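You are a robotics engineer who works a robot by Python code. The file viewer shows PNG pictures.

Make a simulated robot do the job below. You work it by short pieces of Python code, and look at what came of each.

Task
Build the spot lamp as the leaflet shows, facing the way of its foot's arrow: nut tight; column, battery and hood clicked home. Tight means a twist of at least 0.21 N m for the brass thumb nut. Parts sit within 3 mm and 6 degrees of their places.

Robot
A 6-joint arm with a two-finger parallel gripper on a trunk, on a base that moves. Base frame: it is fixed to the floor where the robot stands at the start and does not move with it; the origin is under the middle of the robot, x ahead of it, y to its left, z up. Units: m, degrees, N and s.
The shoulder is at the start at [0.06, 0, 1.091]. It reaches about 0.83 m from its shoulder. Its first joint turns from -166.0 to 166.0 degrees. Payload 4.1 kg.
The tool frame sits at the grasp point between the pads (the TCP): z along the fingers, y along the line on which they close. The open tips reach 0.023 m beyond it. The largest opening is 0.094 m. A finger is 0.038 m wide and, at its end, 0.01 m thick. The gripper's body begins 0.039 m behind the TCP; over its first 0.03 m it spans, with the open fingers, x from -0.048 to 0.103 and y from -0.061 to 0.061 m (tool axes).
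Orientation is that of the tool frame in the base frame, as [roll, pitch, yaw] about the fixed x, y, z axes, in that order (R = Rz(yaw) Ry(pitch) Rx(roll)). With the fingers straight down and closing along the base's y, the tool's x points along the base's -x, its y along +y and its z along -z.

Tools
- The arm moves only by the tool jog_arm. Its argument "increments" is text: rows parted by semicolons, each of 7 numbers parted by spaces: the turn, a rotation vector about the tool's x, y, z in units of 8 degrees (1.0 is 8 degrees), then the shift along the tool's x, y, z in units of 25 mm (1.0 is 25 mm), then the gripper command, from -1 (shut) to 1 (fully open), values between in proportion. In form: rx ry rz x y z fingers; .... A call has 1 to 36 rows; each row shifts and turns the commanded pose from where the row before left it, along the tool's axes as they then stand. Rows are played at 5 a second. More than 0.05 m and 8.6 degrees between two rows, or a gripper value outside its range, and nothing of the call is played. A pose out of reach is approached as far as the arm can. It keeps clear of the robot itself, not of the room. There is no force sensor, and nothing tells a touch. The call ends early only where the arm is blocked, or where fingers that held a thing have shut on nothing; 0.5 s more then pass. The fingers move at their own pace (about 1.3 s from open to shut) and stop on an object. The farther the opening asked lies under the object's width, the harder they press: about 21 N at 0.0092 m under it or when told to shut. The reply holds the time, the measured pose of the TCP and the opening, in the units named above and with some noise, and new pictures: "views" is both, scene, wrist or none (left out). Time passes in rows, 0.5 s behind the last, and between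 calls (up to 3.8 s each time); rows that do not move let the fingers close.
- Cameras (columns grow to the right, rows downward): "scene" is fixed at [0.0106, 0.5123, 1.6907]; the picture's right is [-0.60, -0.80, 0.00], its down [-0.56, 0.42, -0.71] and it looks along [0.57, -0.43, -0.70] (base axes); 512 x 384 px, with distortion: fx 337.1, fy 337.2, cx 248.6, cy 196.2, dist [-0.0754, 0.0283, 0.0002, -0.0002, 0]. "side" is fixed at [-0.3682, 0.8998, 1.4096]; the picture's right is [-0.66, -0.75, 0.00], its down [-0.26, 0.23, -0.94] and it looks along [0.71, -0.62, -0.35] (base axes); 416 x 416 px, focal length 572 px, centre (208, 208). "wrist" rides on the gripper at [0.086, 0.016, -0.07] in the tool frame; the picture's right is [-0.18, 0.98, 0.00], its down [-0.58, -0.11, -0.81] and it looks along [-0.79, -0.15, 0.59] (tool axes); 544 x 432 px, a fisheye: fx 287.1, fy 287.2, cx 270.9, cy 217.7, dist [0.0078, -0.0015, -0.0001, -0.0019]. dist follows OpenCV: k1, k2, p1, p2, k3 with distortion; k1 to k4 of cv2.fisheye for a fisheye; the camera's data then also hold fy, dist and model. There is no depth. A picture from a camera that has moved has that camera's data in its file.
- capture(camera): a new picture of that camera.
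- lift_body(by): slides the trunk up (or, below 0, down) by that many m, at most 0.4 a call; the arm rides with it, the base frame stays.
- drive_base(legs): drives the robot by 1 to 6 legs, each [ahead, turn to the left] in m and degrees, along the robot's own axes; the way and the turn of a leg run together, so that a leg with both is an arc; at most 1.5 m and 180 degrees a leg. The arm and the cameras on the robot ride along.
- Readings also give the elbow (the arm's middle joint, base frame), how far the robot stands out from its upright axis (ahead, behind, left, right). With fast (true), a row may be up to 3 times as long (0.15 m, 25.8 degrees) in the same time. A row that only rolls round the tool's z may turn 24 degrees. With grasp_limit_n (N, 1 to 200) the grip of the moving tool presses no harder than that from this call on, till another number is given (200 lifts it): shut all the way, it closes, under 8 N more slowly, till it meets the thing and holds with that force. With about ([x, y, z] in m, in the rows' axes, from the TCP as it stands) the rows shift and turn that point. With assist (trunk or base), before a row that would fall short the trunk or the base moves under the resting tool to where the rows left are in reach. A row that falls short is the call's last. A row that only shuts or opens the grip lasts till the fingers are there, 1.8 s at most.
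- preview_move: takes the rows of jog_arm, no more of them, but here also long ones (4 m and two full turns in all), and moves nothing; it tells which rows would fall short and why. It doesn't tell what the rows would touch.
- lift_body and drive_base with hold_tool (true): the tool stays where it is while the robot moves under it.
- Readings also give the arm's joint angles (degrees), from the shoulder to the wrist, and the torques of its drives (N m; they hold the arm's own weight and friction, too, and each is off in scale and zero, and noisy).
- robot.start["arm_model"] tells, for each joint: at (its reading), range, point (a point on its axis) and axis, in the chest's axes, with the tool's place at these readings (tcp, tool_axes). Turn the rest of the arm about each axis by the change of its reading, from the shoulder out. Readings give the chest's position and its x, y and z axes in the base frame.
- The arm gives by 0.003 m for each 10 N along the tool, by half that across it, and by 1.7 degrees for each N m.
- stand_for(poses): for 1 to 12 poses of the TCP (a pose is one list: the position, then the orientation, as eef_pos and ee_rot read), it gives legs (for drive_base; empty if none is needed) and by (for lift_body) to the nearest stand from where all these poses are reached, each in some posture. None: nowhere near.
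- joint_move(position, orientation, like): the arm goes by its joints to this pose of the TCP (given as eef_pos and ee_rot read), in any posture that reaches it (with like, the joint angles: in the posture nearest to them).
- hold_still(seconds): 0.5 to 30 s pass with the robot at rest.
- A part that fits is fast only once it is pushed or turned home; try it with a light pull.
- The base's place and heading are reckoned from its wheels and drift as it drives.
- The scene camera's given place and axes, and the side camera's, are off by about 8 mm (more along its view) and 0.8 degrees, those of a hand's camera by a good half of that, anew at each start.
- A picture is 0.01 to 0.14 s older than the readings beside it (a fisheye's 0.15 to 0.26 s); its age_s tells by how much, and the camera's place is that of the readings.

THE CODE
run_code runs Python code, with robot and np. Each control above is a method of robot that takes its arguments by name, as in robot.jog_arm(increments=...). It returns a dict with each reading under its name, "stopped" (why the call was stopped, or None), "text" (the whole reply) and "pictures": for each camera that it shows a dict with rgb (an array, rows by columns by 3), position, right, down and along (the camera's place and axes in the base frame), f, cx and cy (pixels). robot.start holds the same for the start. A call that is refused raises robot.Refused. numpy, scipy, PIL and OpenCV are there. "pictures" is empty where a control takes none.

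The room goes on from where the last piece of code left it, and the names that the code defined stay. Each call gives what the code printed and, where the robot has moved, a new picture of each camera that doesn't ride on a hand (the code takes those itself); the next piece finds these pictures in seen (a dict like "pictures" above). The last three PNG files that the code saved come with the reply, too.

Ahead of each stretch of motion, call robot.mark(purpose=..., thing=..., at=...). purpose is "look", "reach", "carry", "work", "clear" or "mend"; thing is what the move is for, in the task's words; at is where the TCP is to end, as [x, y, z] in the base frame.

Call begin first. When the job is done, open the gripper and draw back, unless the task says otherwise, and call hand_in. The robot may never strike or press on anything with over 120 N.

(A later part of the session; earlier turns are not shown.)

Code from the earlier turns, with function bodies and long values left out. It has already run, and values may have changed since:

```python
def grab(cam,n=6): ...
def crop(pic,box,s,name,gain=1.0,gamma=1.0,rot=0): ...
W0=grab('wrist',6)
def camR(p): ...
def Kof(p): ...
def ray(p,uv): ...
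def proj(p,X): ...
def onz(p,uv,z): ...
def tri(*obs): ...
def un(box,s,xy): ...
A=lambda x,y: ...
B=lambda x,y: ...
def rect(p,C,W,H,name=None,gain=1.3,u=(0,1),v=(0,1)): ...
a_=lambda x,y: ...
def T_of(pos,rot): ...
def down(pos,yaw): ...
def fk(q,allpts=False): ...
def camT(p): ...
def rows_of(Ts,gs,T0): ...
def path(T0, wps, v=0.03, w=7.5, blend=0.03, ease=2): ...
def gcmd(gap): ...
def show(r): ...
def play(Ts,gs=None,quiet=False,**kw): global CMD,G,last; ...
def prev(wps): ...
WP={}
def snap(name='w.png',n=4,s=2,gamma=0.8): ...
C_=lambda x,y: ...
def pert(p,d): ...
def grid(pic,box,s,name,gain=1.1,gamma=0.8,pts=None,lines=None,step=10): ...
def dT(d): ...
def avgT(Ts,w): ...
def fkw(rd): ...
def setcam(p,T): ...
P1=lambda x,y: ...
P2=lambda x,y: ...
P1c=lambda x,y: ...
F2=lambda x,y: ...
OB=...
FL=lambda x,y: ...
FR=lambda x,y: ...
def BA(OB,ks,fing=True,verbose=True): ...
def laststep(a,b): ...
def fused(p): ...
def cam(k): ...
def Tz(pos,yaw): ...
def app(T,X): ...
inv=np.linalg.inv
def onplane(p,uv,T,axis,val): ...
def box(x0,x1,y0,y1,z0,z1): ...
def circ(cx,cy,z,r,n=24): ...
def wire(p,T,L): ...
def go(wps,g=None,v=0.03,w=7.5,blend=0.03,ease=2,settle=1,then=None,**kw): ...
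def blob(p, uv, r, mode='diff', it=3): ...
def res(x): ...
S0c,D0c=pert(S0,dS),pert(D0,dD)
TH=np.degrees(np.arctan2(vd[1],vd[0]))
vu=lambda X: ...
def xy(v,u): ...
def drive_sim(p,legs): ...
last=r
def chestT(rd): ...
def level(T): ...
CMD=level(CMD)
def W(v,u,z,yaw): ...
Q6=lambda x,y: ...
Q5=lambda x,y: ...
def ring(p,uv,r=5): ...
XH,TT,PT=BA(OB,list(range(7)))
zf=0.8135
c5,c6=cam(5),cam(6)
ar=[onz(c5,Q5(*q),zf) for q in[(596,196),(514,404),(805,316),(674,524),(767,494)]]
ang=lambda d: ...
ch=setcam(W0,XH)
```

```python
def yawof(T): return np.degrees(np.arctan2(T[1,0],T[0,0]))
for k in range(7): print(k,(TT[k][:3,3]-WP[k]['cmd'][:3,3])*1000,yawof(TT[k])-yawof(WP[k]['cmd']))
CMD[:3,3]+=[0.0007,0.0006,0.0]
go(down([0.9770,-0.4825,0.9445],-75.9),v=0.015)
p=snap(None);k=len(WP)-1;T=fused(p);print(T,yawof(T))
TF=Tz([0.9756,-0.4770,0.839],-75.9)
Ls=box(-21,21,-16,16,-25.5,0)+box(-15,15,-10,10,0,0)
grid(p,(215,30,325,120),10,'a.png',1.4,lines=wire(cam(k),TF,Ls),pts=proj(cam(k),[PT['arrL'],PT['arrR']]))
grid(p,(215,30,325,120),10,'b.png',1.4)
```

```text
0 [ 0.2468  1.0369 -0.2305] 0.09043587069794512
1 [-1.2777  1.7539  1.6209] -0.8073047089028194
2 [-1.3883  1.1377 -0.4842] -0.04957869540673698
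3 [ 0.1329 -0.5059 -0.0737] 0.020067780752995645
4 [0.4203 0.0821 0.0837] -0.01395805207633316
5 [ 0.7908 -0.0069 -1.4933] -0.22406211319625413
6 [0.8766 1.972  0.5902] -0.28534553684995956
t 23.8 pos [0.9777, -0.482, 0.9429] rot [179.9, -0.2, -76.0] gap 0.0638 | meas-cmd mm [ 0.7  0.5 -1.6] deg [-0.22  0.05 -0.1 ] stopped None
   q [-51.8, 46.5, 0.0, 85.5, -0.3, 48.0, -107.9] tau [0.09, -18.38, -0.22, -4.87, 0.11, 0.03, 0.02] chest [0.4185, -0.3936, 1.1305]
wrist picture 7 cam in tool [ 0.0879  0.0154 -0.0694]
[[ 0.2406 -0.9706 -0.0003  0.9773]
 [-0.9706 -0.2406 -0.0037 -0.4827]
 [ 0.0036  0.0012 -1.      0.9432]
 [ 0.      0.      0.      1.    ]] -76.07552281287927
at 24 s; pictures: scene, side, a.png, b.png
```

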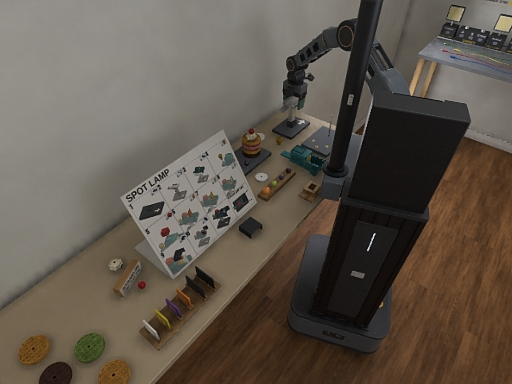

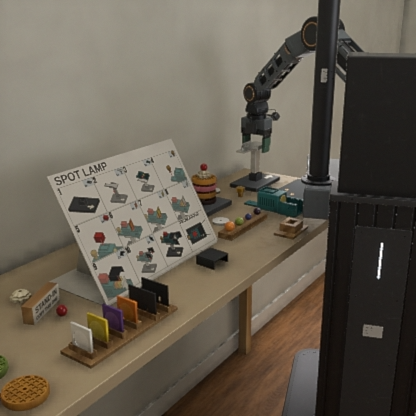

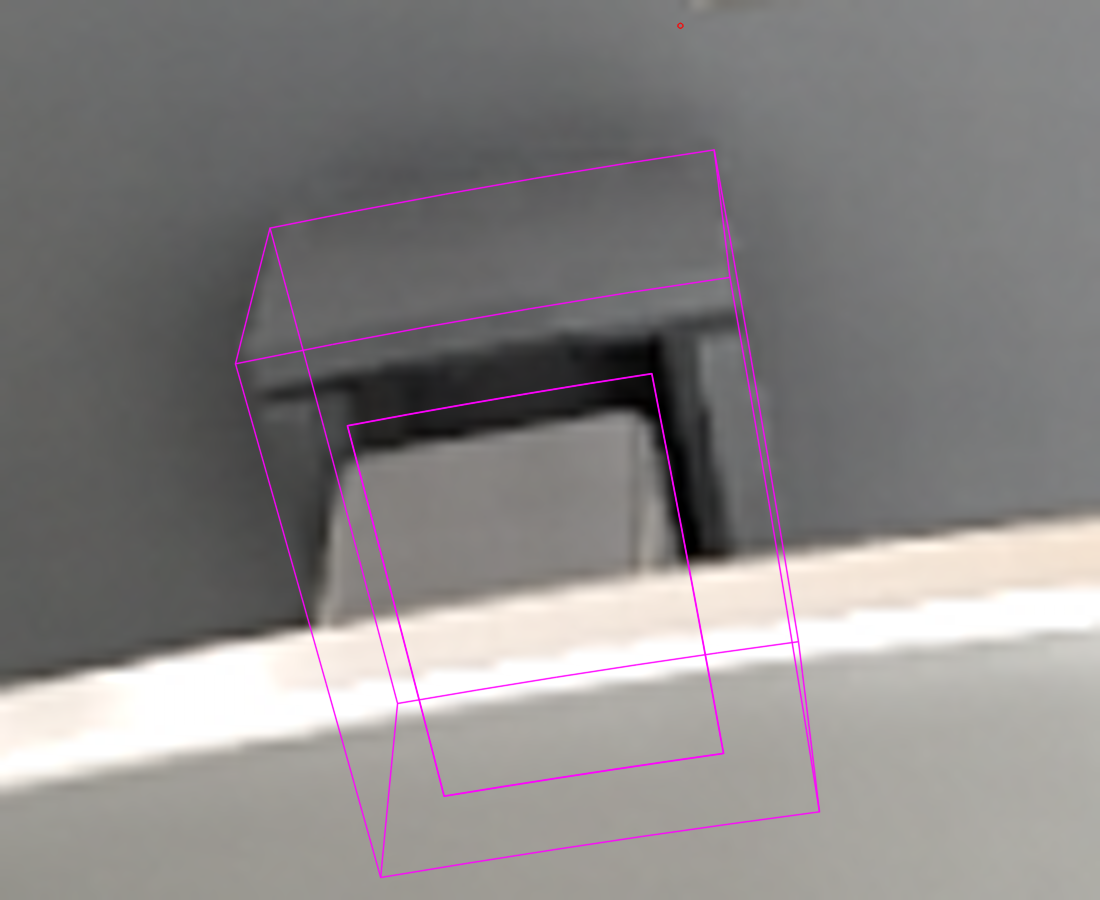

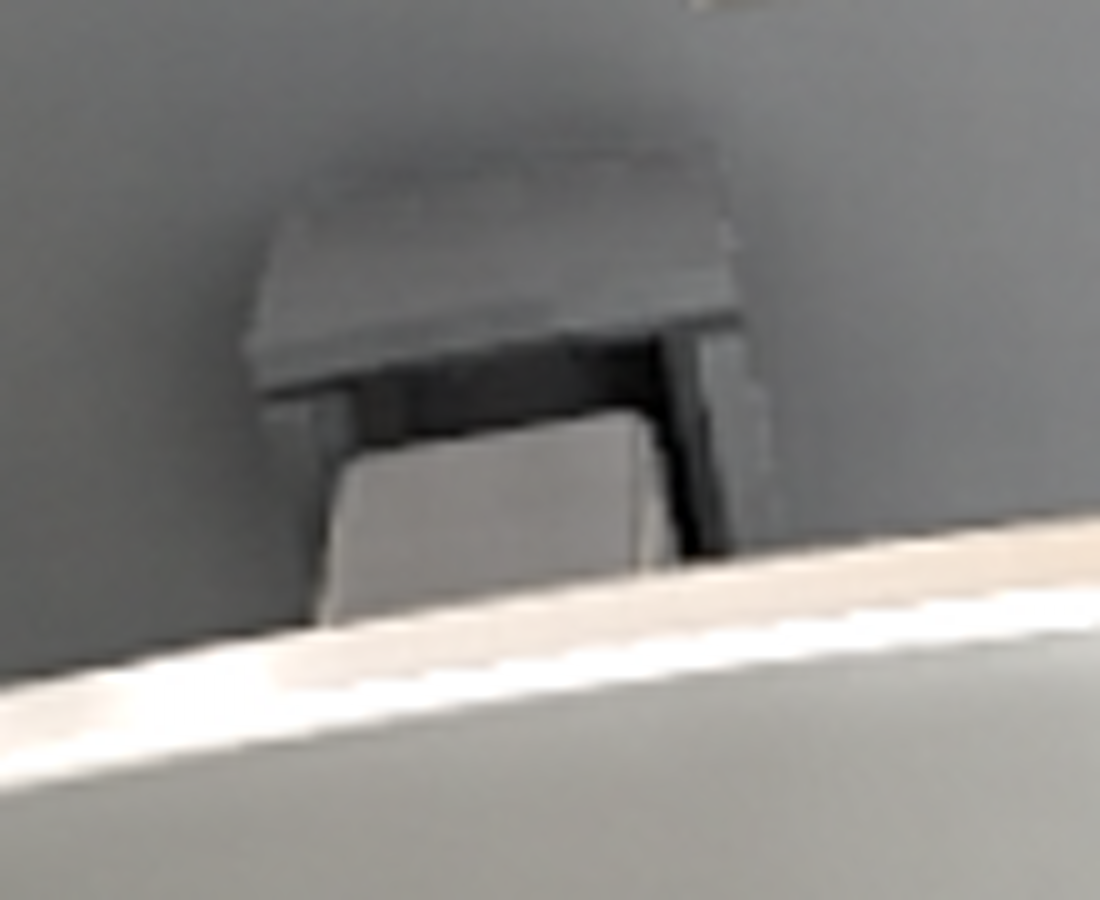

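```python
robot.mark(purpose='work',thing='column',at=[0.9767,-0.483,0.913])
go([down([0.9767,-0.4830,0.938],-75.9),down([0.9767,-0.4830,0.911],-75.9)],v=0.005,blend=0.002)
p=snap('a.png');k=len(WP)-1;print(fused(p)[:3,3])
grid(p,(215,30,325,120),10,'b.png',1.4,lines=wire(cam(k),TF,Ls),pts=proj(cam(k),[PT['arrL'],PT['arrR']]))
```

```text
t 25.9 pos [0.9767, -0.4844, 0.9158] rot [180.0, 0.0, -76.0] gap 0.0638 | meas-cmd mm [ 0.  -1.4  4.8] deg [ 0.   0.  -0.1] stopped None
   q [-51.6, 49.8, 0.0, 85.0, 0.0, 45.3, -108.4] tau [-1.72, -14.62, -0.65, -3.56, 0.23, -0.89, 0.2] chest [0.4177, -0.3944, 1.1309]
wrist picture 8 cam in tool [ 0.0872  0.0149 -0.0702]
[ 0.9765 -0.4848  0.9163]
at 26 s; pictures: scene, side, a.png, b.png
```

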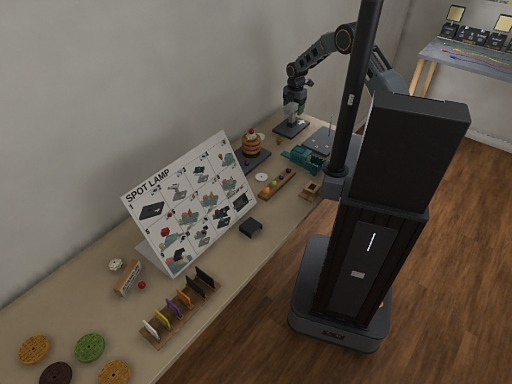

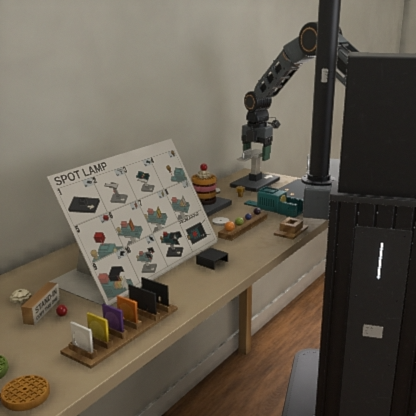

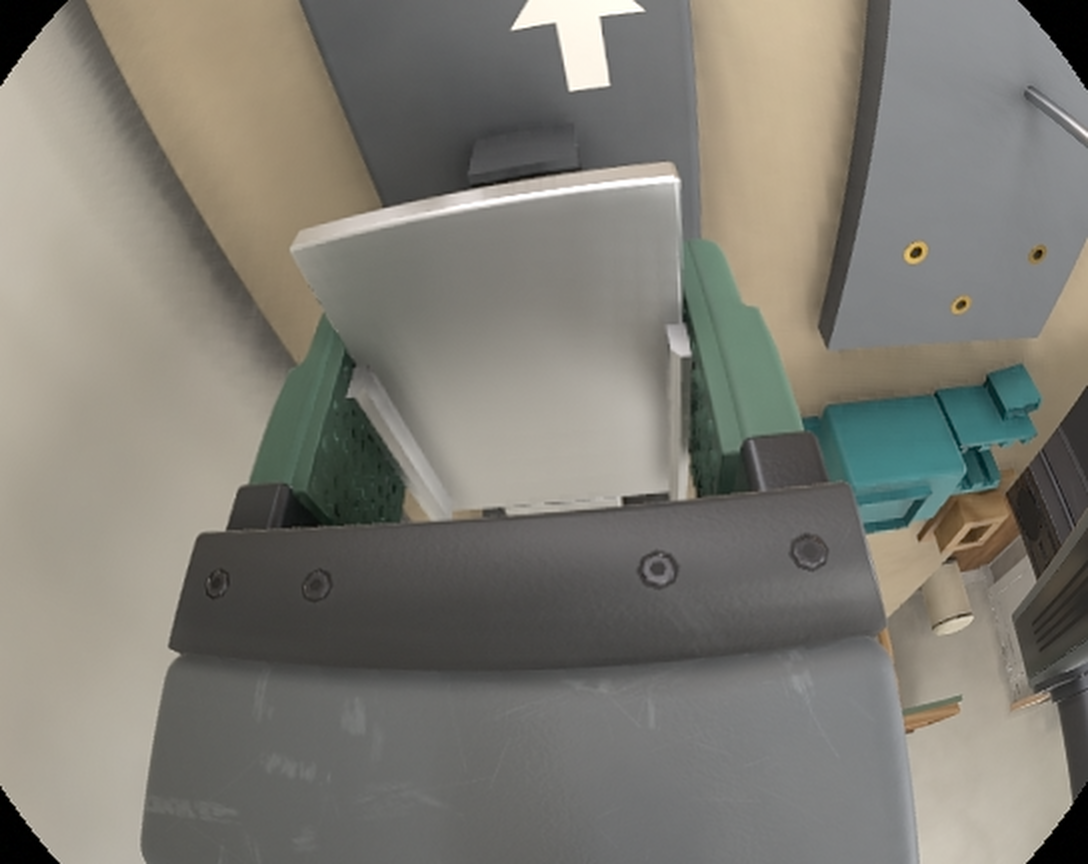

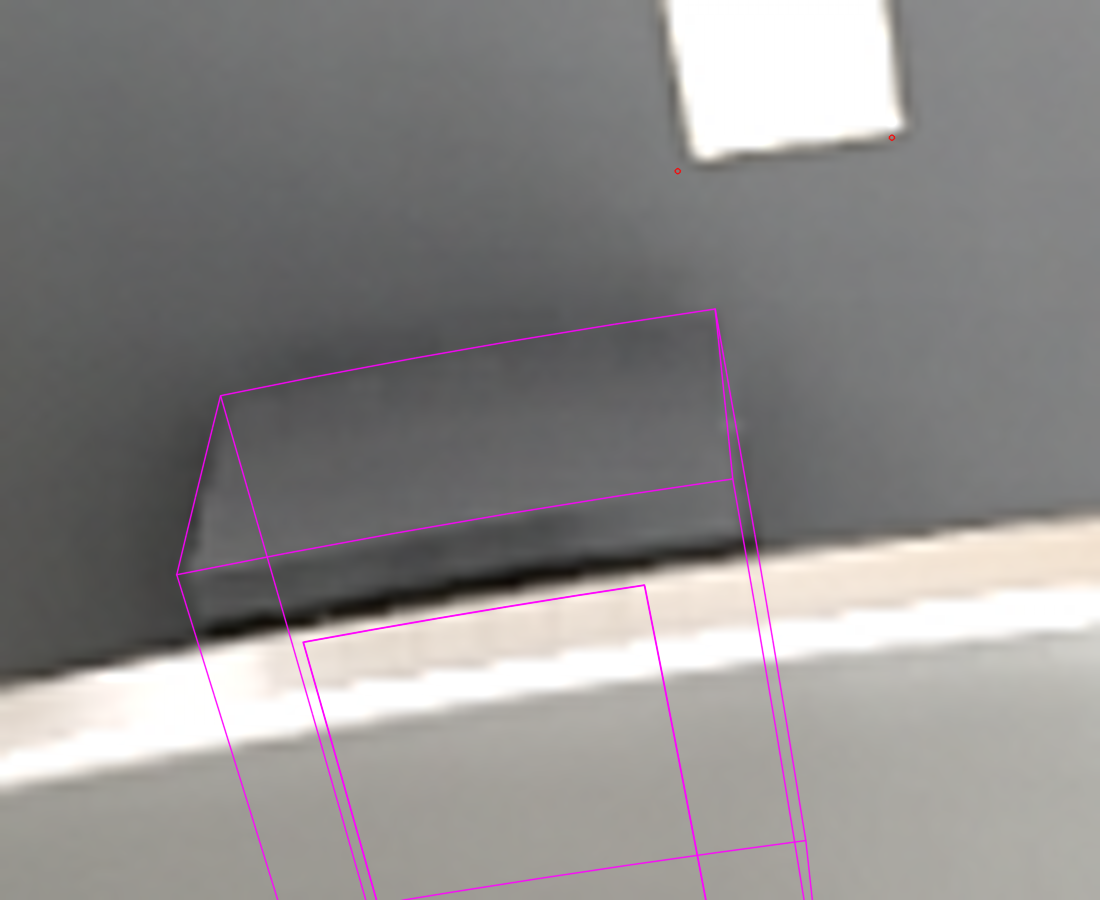

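```python
go(down([0.9767,-0.4833,0.902],-75.9),v=0.004,ease=1)
p=snap('a.png');k=len(WP)-1;print(fused(p)[:3,3])
grid(p,(215,30,325,120),10,'b.png',1.4,lines=wire(cam(k),TF,Ls),pts=proj(cam(k),[PT['arrL'],PT['arrR']]))
```

```text
t 27.0 pos [0.977, -0.4844, 0.9097] rot [-179.9, -0.2, -76.0] gap 0.064 | meas-cmd mm [ 0.3 -1.1  7.7] deg [-0.17 -0.15 -0.1 ] stopped None
   q [-51.6, 50.6, 0.0, 84.8, -0.3, 44.6, -108.1] tau [-0.97, -9.98, -0.49, -1.93, 0.41, -1.78, -0.06] chest [0.4176, -0.3938, 1.1306]
wrist picture 9 cam in tool [ 0.086   0.0152 -0.0715]
[ 0.9768 -0.4844  0.9104]
at 27 s; pictures: scene, side, a.png, b.png
```

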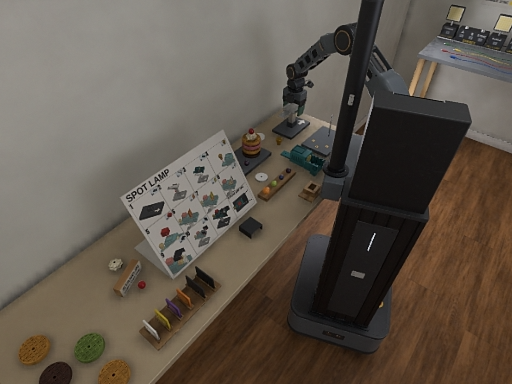

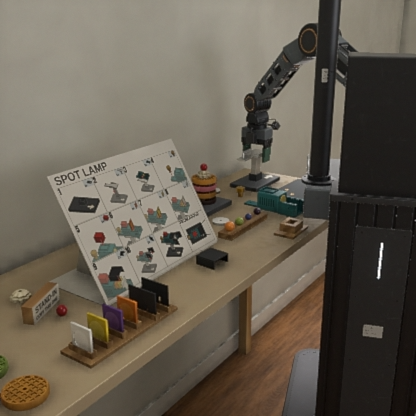

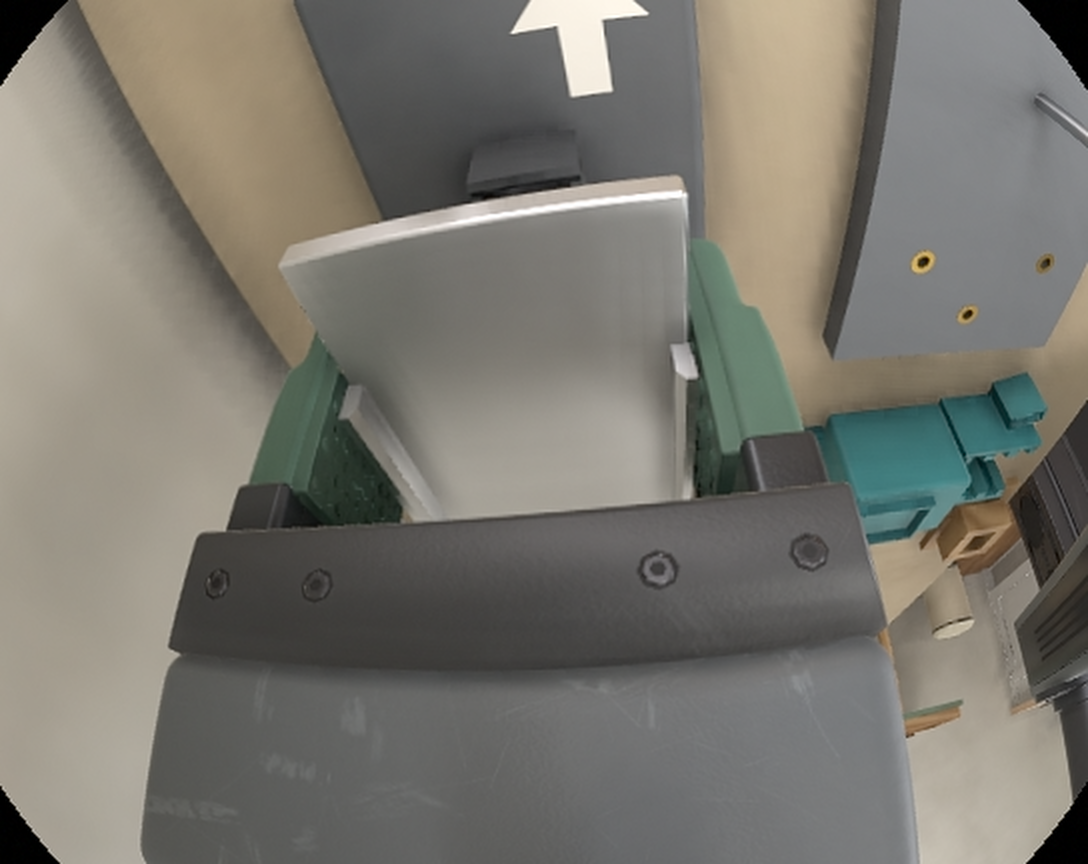

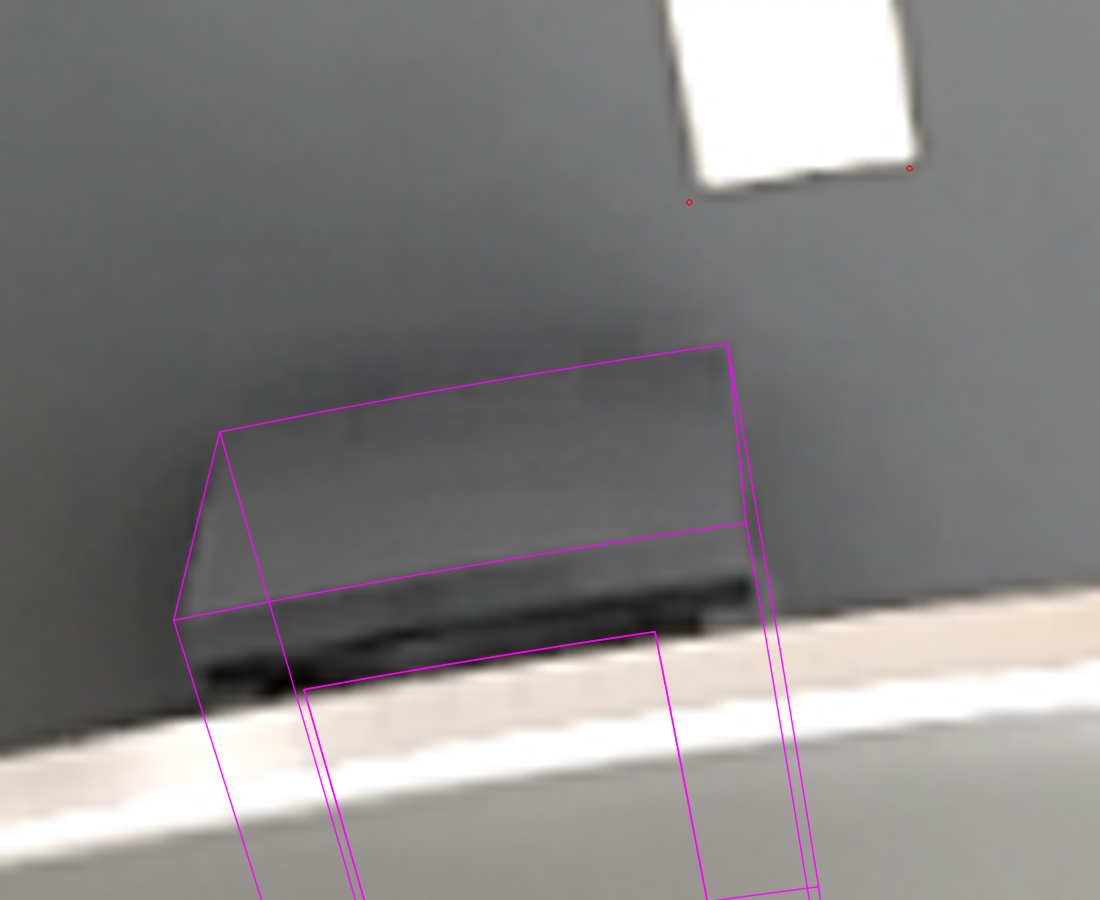

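```python
Q7=lambda x,y:un((215,30),10,(x,y))
for k,(a,b,c) in {8:((915,252),(961,304),(1037,254)),9:((923,261),(967,314),(1045,263))}.items():
    OB['ringA'][k]=ring(WP[k],F2(*a),6);OB['ringB'][k]=ring(WP[k],F2(*b));OB['ringC'][k]=ring(WP[k],F2(*c))
for n in('ringA','ringB','ringC'): OB[n][7]=ring(WP[7],proj(cam(7),PT[n]),6)
OB['arrL'].update({8:Q7(693,163),9:Q7(700,193)});OB['arrR'].update({8:Q7(906,130),9:Q7(919,158)})
OB['arrWL']={5:Q5(514,404),8:F2(510,30),9:F2(509,34)};OB['arrWR']={5:Q5(805,316),8:F2(646,11),9:F2(650,14)}
XH,TT,PT=BA(OB,list(range(10)))
for n in('ringA','ringB','ringC','arrL','arrR','arrWL','arrWR'):print(n,PT[n])
ch=setcam(W0,XH)
for k,qs in {8:[(291,250),(680,181)],9:[(279,267),(688,195)]}.items():
    for z in(0.003,0.0015,0,-0.0015,-0.003,-0.0045):
        a,b=[onz(ch,F2(*q),z) for q in qs];print(k,z,a*1000,b*1000,np.linalg.norm(a-b)*1000,app(TT[k],(a+b)/2))
```

```text
cost 37.38677142316498 n 120
handeye mm [ 3.7825  1.5738 -1.9978] deg [-0.0823 -0.0868 -0.2521] sd [0.255  0.6308 1.1775] [0.0968 0.1071 0.0653] fing [-1.0893  0.3705  0.1462 -4.839 ]
0 [0.0244 0.3309 0.1541] [ 0.0405  0.019  -0.0938]
1 [-0.3615 -0.1498 -0.051 ] [-0.0433 -0.0041  0.0278]
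2 [-0.1231  0.535  -0.0711] [-0.0148 -0.0228 -0.1886]
3 [ 0.016  -0.1611 -0.2487] [ 0.0551 -0.024   0.0378]
4 [0.7715 0.1087 0.2128] [0.0169 0.0277 0.0899]
5 [ 0.4277 -0.2678  0.1591] [0.0132 0.0326 0.0271]
6 [ 0.1719  0.6988 -0.0465] [-0.0325  0.0048 -0.0209]
7 [-0.5956 -0.041  -0.3117] [-0.0152 -0.0268  0.0304]
8 [ 0.0666 -0.2886  0.0515] [ 0.0179  0.0066 -0.0025]
9 [-0.1539  0.0231  0.1292] [ 0.0104 -0.0001 -0.0197]
{('leafcorner', 1): array([ 0.2, -0.6]), ('f', 1): array([-0.1, -0.7]), ('f', 3): array([0.3, 1. ])}
ringA [ 0.8235 -0.4729  0.8167]
ringB [ 0.7829 -0.4518  0.817 ]
ringC [ 0.7555 -0.4889  0.8169]
arrL [ 0.9679 -0.5121  0.816 ]
arrR [ 0.9553 -0.5153  0.8154]
arrWL [ 0.986  -0.5318  0.818 ]
arrWR [ 0.9485 -0.541   0.817 ]
8 0.003 [ 43.5052 -30.9158   3.    ] [43.2202 31.6532  3.    ] 62.56961809561419 [ 0.987  -0.527   0.9132]
8 0.0015 [ 44.3529 -29.9086   1.5   ] [44.0735 31.4115  1.5   ] 61.32073215262549 [ 0.9868 -0.5279  0.9147]
8 0 [ 45.2006 -28.9014   0.    ] [44.9269 31.1698  0.    ] 60.07184620963679 [ 0.9866 -0.5288  0.9162]
8 -0.0015 [ 46.0483 -27.8943  -1.5   ] [45.7803 30.9281 -1.5   ] 58.82296026664808 [ 0.9865 -0.5297  0.9177]
8 -0.003 [ 46.896  -26.8871  -3.    ] [46.6337 30.6864 -3.    ] 57.574074323659374 [ 0.9863 -0.5306  0.9192]
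8 -0.0045 [ 47.7437 -25.88    -4.5   ] [47.487  30.4446 -4.5   ] 56.32518838067067 [ 0.9861 -0.5316  0.9207]
9 0.003 [ 40.873  -34.8091   3.    ] [40.6642 32.7733  3.    ] 67.58265942116508 [ 0.9876 -0.5236  0.9075]
9 0.0015 [ 41.7732 -33.7242   1.5   ] [41.5686 32.5092  1.5   ] 66.23371346448833 [ 0.9874 -0.5246  0.909 ]
9 0 [ 42.6734 -32.6393   0.    ] [42.473  32.2451  0.    ] 64.88476750781159 [ 0.9872 -0.5255  0.9105]
9 -0.0015 [ 43.5737 -31.5545  -1.5   ] [43.3774 31.9811 -1.5   ] 63.535821551134866 [ 0.9871 -0.5265  0.912 ]
9 -0.003 [ 44.4739 -30.4696  -3.    ] [44.2818 31.717  -3.    ] 62.18687559445813 [ 0.9869 -0.5275  0.9135]
9 -0.0045 [ 45.3741 -29.3847  -4.5   ] [45.1862 31.4529 -4.5   ] 60.83792963778139 [ 0.9867 -0.5285  0.915 ]
at 27 s; pictures: none, as the robot has not moved
```

```python
go(down([0.9767,-0.4836,0.9148],-75.9),v=0.005,ease=1)
p=snap('a.png');k=len(WP)-1;print(fused(p)[:3,3])
grid(p,(215,30,325,120),10,'b.png',1.4,lines=wire(cam(k),TF,Ls),pts=proj(cam(k),[PT['arrL'],PT['arrR']]))
```

```text
t 28.1 pos [0.9769, -0.4844, 0.9097] rot [-179.9, -0.2, -76.0] gap 0.064 | meas-cmd mm [ 0.2 -0.8 -5.1] deg [-0.17 -0.15 -0.1 ] stopped None
   q [-51.7, 50.0, 0.0, 85.6, -0.3, 44.3, -108.1] tau [-1.26, -22.75, -0.59, -6.33, 0.3, 0.07, 0.22] chest [0.4198, -0.3953, 1.1305]
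wrist picture 10 cam in tool [ 0.086   0.0152 -0.0715]
[ 0.9765 -0.4847  0.9106]
at 28 s; pictures: scene, side, a.png, b.png
```

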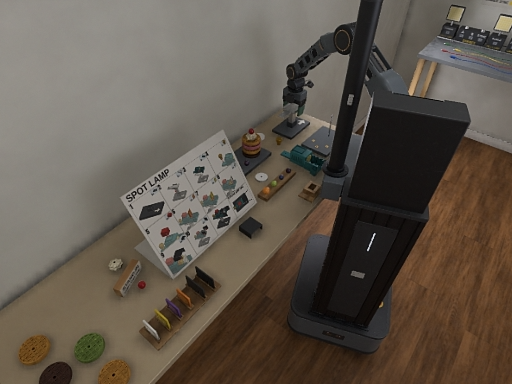

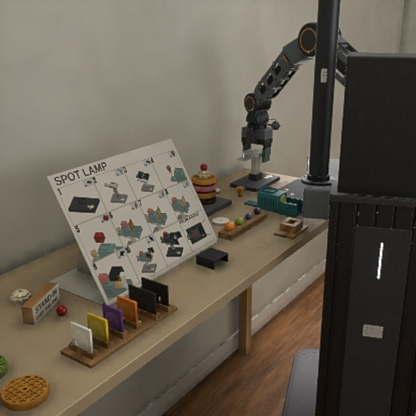

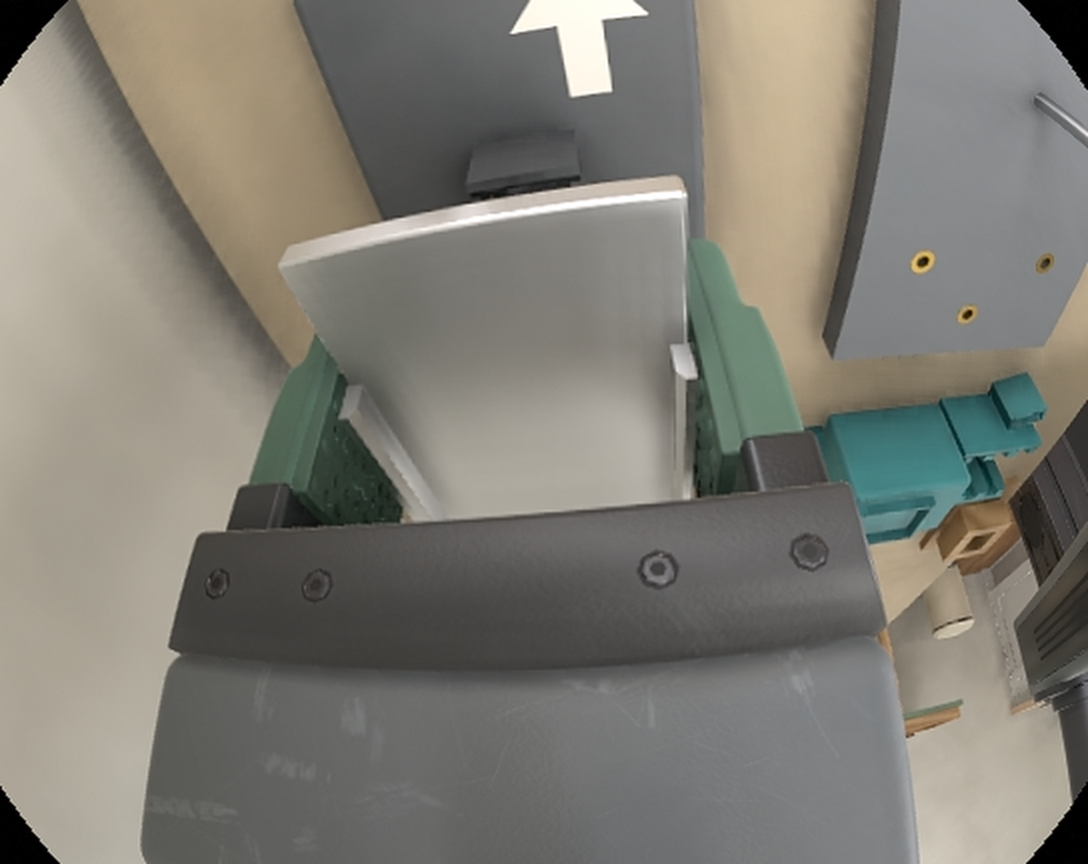

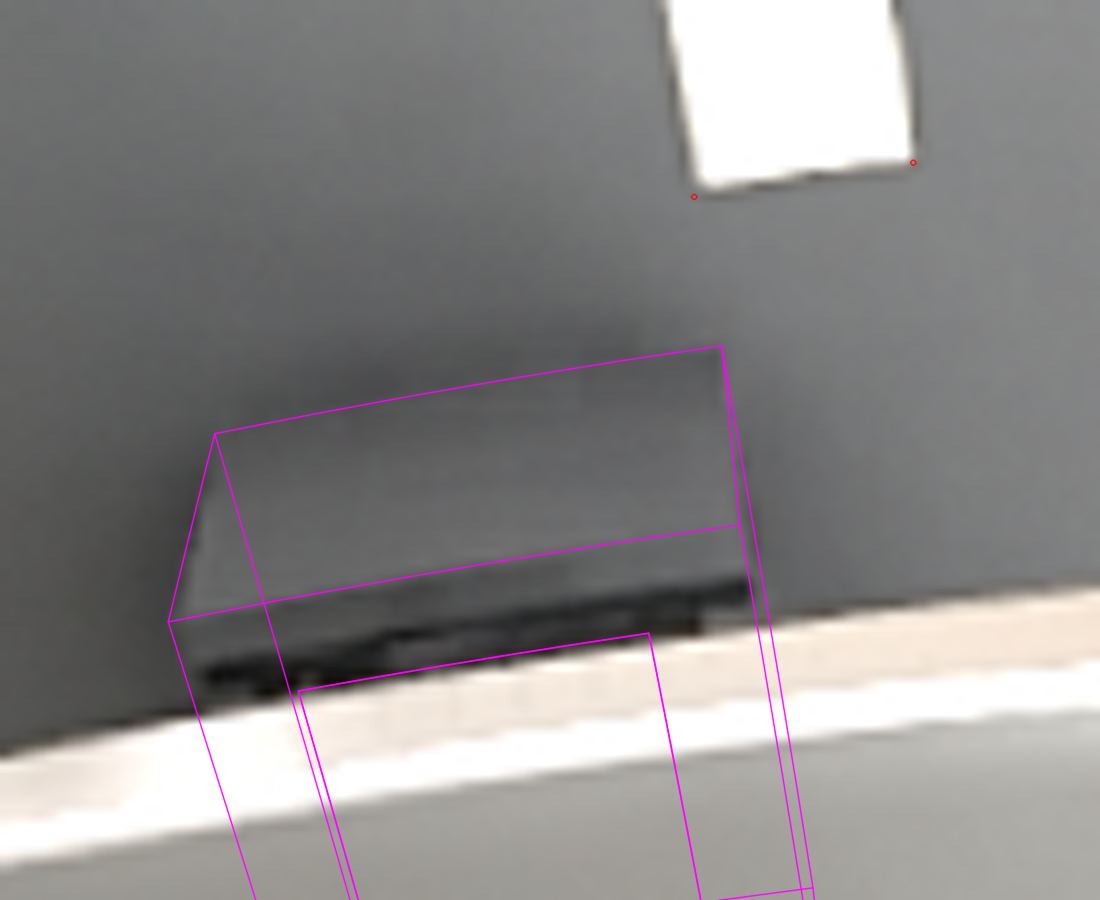

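```python
H6=lambda x,y:un((380,135),9,(x,y));H1=lambda x,y:un((15,20),8,(x,y))
grid(WP[8],(395,170,530,280),8,'a.png',1.4)
grid(WP[5],(380,25,510,240),6,'b.png',1.2)
ZT=0.802
print('bottom 6',[onz(cam(6),H6(*q),ZT) for q in[(155,250),(608,208),(612,190),(820,172)]])
print('bottom 1',[onz(cam(1),H1(*q),ZT) for q in[(412,118),(732,264)]])
for z in(0.85,0.855,0.86): print(z,'tray6',[onz(cam(6),H6(*q),z)[:2] for q in[(285,600),(600,565),(530,738),(245,775)]],'tray1',[onz(cam(1),H1(*q),z)[:2] for q in[(143,1008),(160,810),(362,905),(333,1095)]])
print('plat corner',tri((cam(5),F2(935,368)),(cam(6),F2(1068,360))),tri((cam(5),F2(944,553)),(cam(6),F2(996,566))))
prev([down([0.9767,-0.4836,0.97],-76),down([0.89,-0.41,0.99],-105),down([0.78,-0.345,0.93],-166),down([0.78,-0.345,0.84],-166)])
```

```text
bottom 6 [array([ 0.8093, -0.3556,  0.802 ]), array([ 0.7384, -0.3742,  0.802 ]), array([ 0.7396, -0.3776,  0.802 ]), array([ 0.7036, -0.3875,  0.802 ])]
bottom 1 [array([ 0.6785, -0.3925,  0.802 ]), array([ 0.6651, -0.3363,  0.802 ])]
0.85 tray6 [array([ 0.7962, -0.3373]), array([ 0.7481, -0.3492]), array([ 0.7375, -0.3094]), array([ 0.784 , -0.2974])] tray1 [array([ 0.8205, -0.3561]), array([ 0.7743, -0.3662]), array([ 0.7651, -0.3275]), array([ 0.8106, -0.317 ])]
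0.855 tray6 [array([ 0.8005, -0.3431]), array([ 0.7537, -0.3547]), array([ 0.7433, -0.3158]), array([ 0.7887, -0.3041])] tray1 [array([ 0.8132, -0.3549]), array([ 0.768 , -0.3647]), array([ 0.759 , -0.3268]), array([ 0.8036, -0.3166])]
0.86 tray6 [array([ 0.8049, -0.3488]), array([ 0.7592, -0.3601]), array([ 0.7491, -0.3222]), array([ 0.7934, -0.3108])] tray1 [array([ 0.806 , -0.3536]), array([ 0.7617, -0.3632]), array([ 0.7528, -0.3261]), array([ 0.7965, -0.3161])]
plat corner (array([ 0.6955, -0.442 ,  0.8995]), [array([-0.2, -0.9]), array([0.1, 1. ])]) (array([ 0.4941, -0.1577,  0.895 ]), [array([-0. ,  0.1]), array([ 0. , -0.1])])
every row is in reach
at 28 s; pictures: scene, side, a.png, b.png
```

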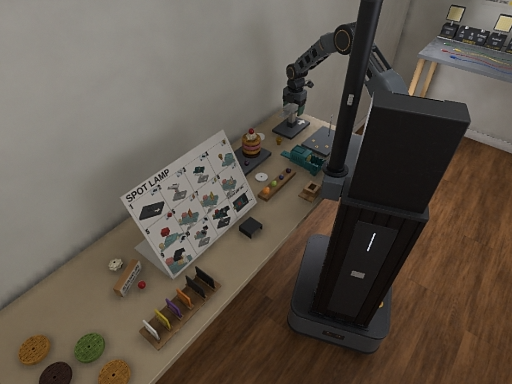

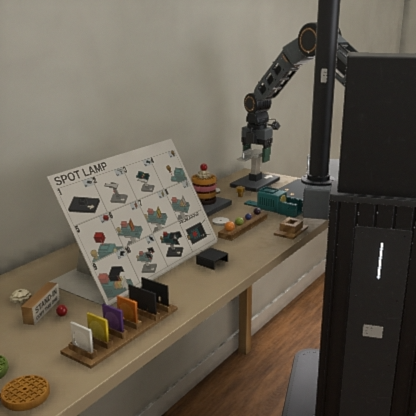

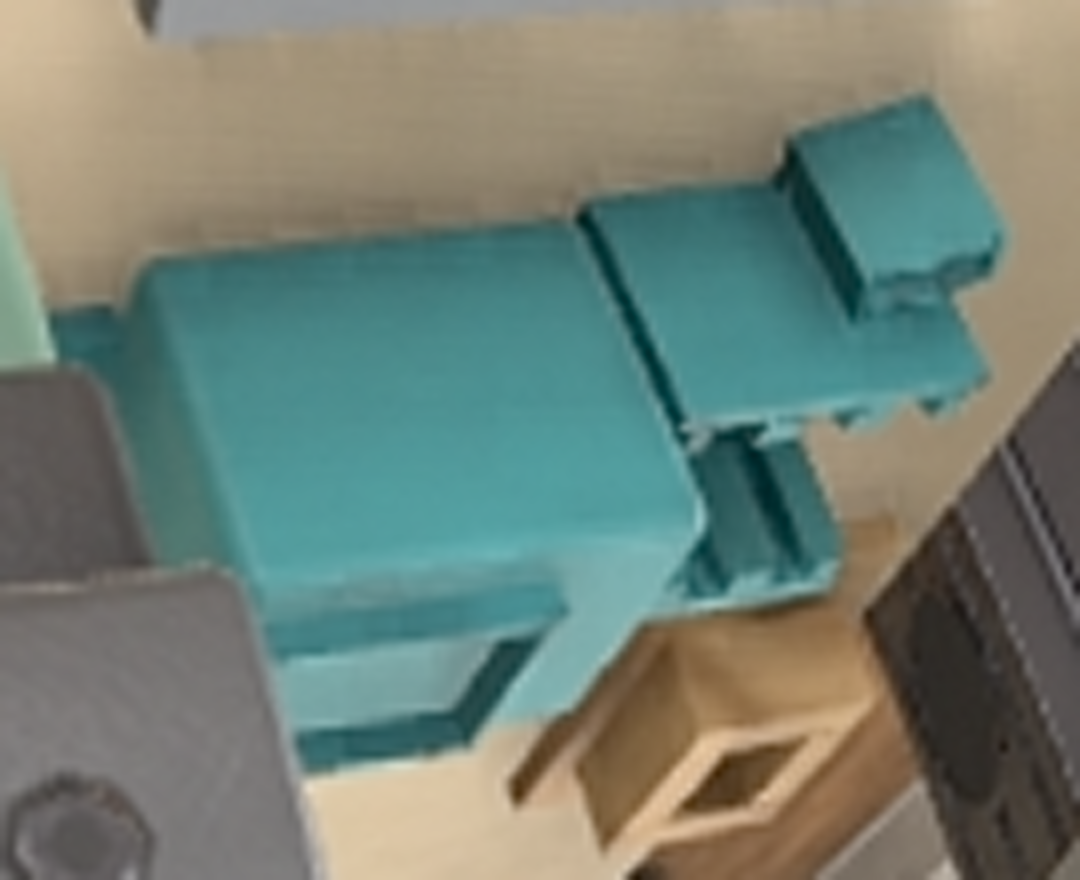

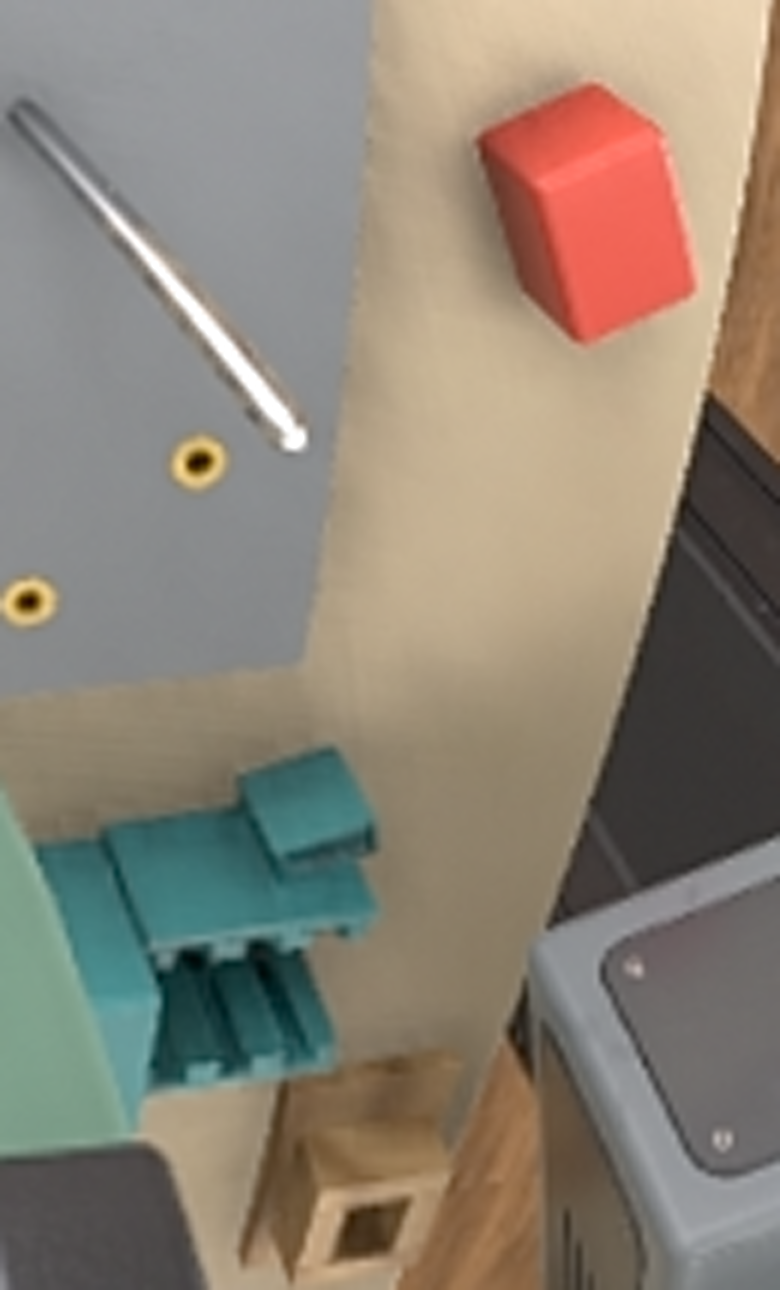

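```python
T1=down([0.865,-0.385,0.965],-112)
print(proj(setcam(W0,T1@XH),[[0.84,-0.32,0.805],[0.91,-0.345,0.83],[0.767,-0.339,0.86]])*2)
robot.mark(purpose='clear',thing='column',at=[0.9767,-0.4836,0.965])
T=down([0.9767,-0.4838,0.9115],-75.9)
play([T,T],[-1,gcmd(0.082)],quiet=True)
robot.mark(purpose='reach',thing='lamp housing',at=[0.77,-0.338,0.845])
go([down([0.9767,-0.4836,0.972],-77),T1],g=1.0,blend=0.025);snap('a.png')
go(down([0.775,-0.337,0.915],-165.5));snap('b.png');
```

```text
[[659.6104 191.3961]
 [497.7733 248.6747]
 [843.1488 150.8184]]
t 31.3 pos [0.8635, -0.3851, 0.9629] rot [-179.8, -0.2, -112.1] gap 0.0939 | meas-cmd mm [-1.5 -0.1 -2.1] deg [-0.26 -0.11 -0.1 ] stopped None
   q [-64.3, 28.9, 0.0, 113.8, -0.3, 37.3, -59.4] tau [-0.35, -13.96, -0.68, -3.28, 0.14, 0.14, -0.03] chest [0.4195, -0.3943, 1.1301]
wrist picture 11 cam in tool [ 0.0846  0.0144 -0.0703]
t 33.6 pos [0.7754, -0.3376, 0.9137] rot [-179.8, 0.0, -165.5] gap 0.0939 | meas-cmd mm [ 0.4 -0.6 -1.3] deg [-0.19 -0.05  0.  ] stopped None
   q [-74.5, 28.0, 0.0, 129.7, -0.5, 22.2, 4.4] tau [0.03, -11.56, -0.35, -2.41, 0.18, -0.02, -0.01] chest [0.4193, -0.394, 1.1301]
wrist picture 12 cam in tool [ 0.0859  0.0157 -0.0701]
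at 34 s; pictures: scene, side, a.png, b.png
```

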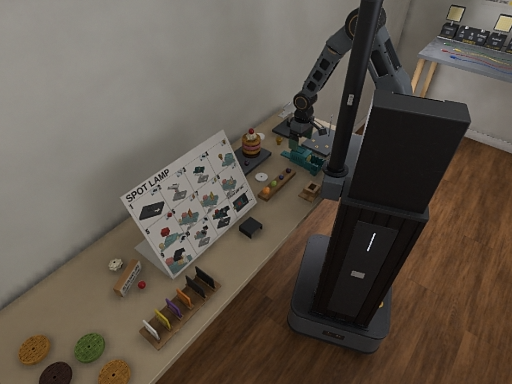

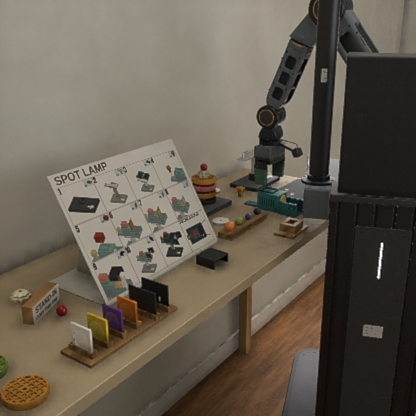

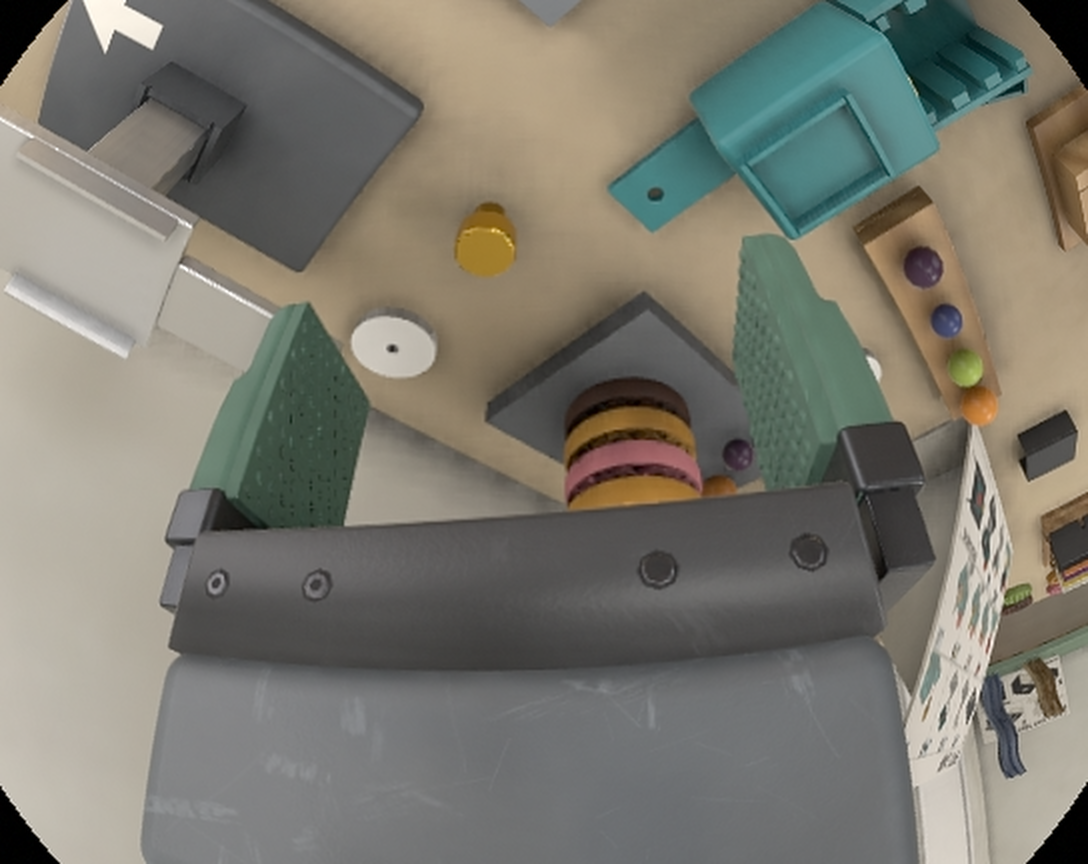

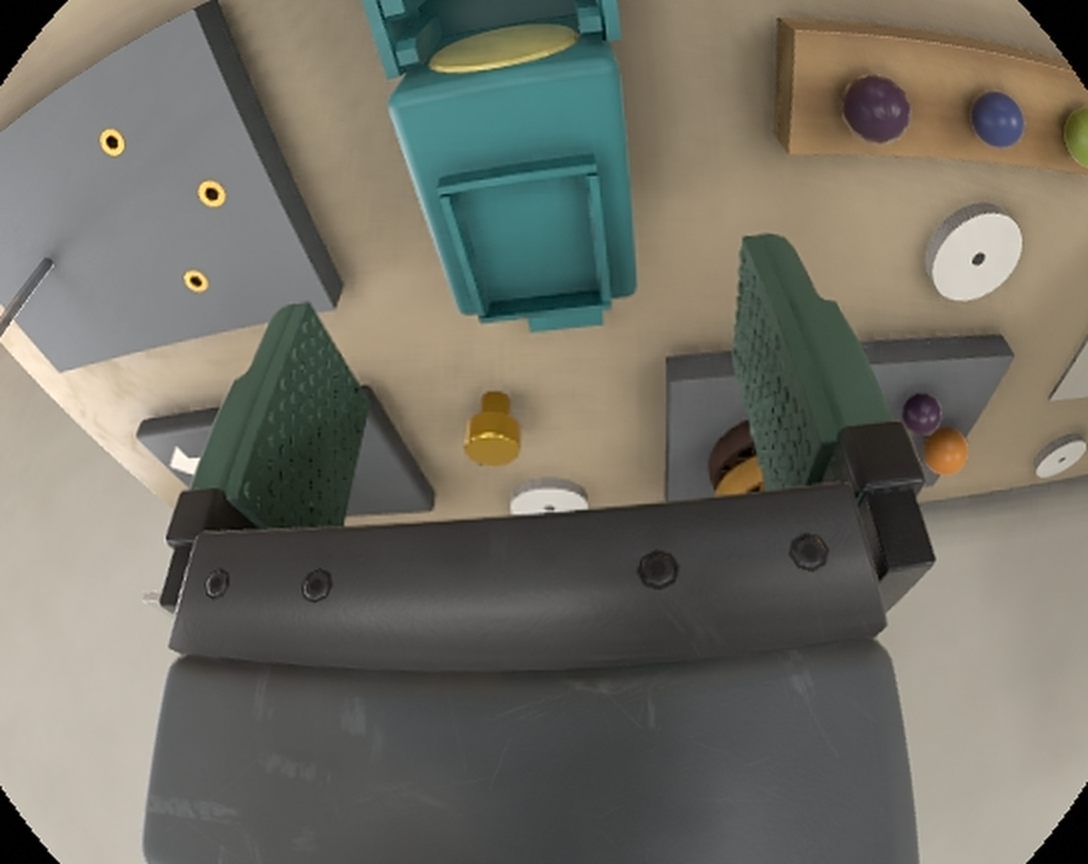

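```python
grid(WP[11],(295,0,525,130),6,'a.png',1.4)
grid(WP[12],(170,0,330,175),7,'b.png',1.5)
grid(WP[11],(0,0,270,200),5,'c.png',1.2)
```

```text
at 34 s; pictures: a.png, b.png, c.png
```

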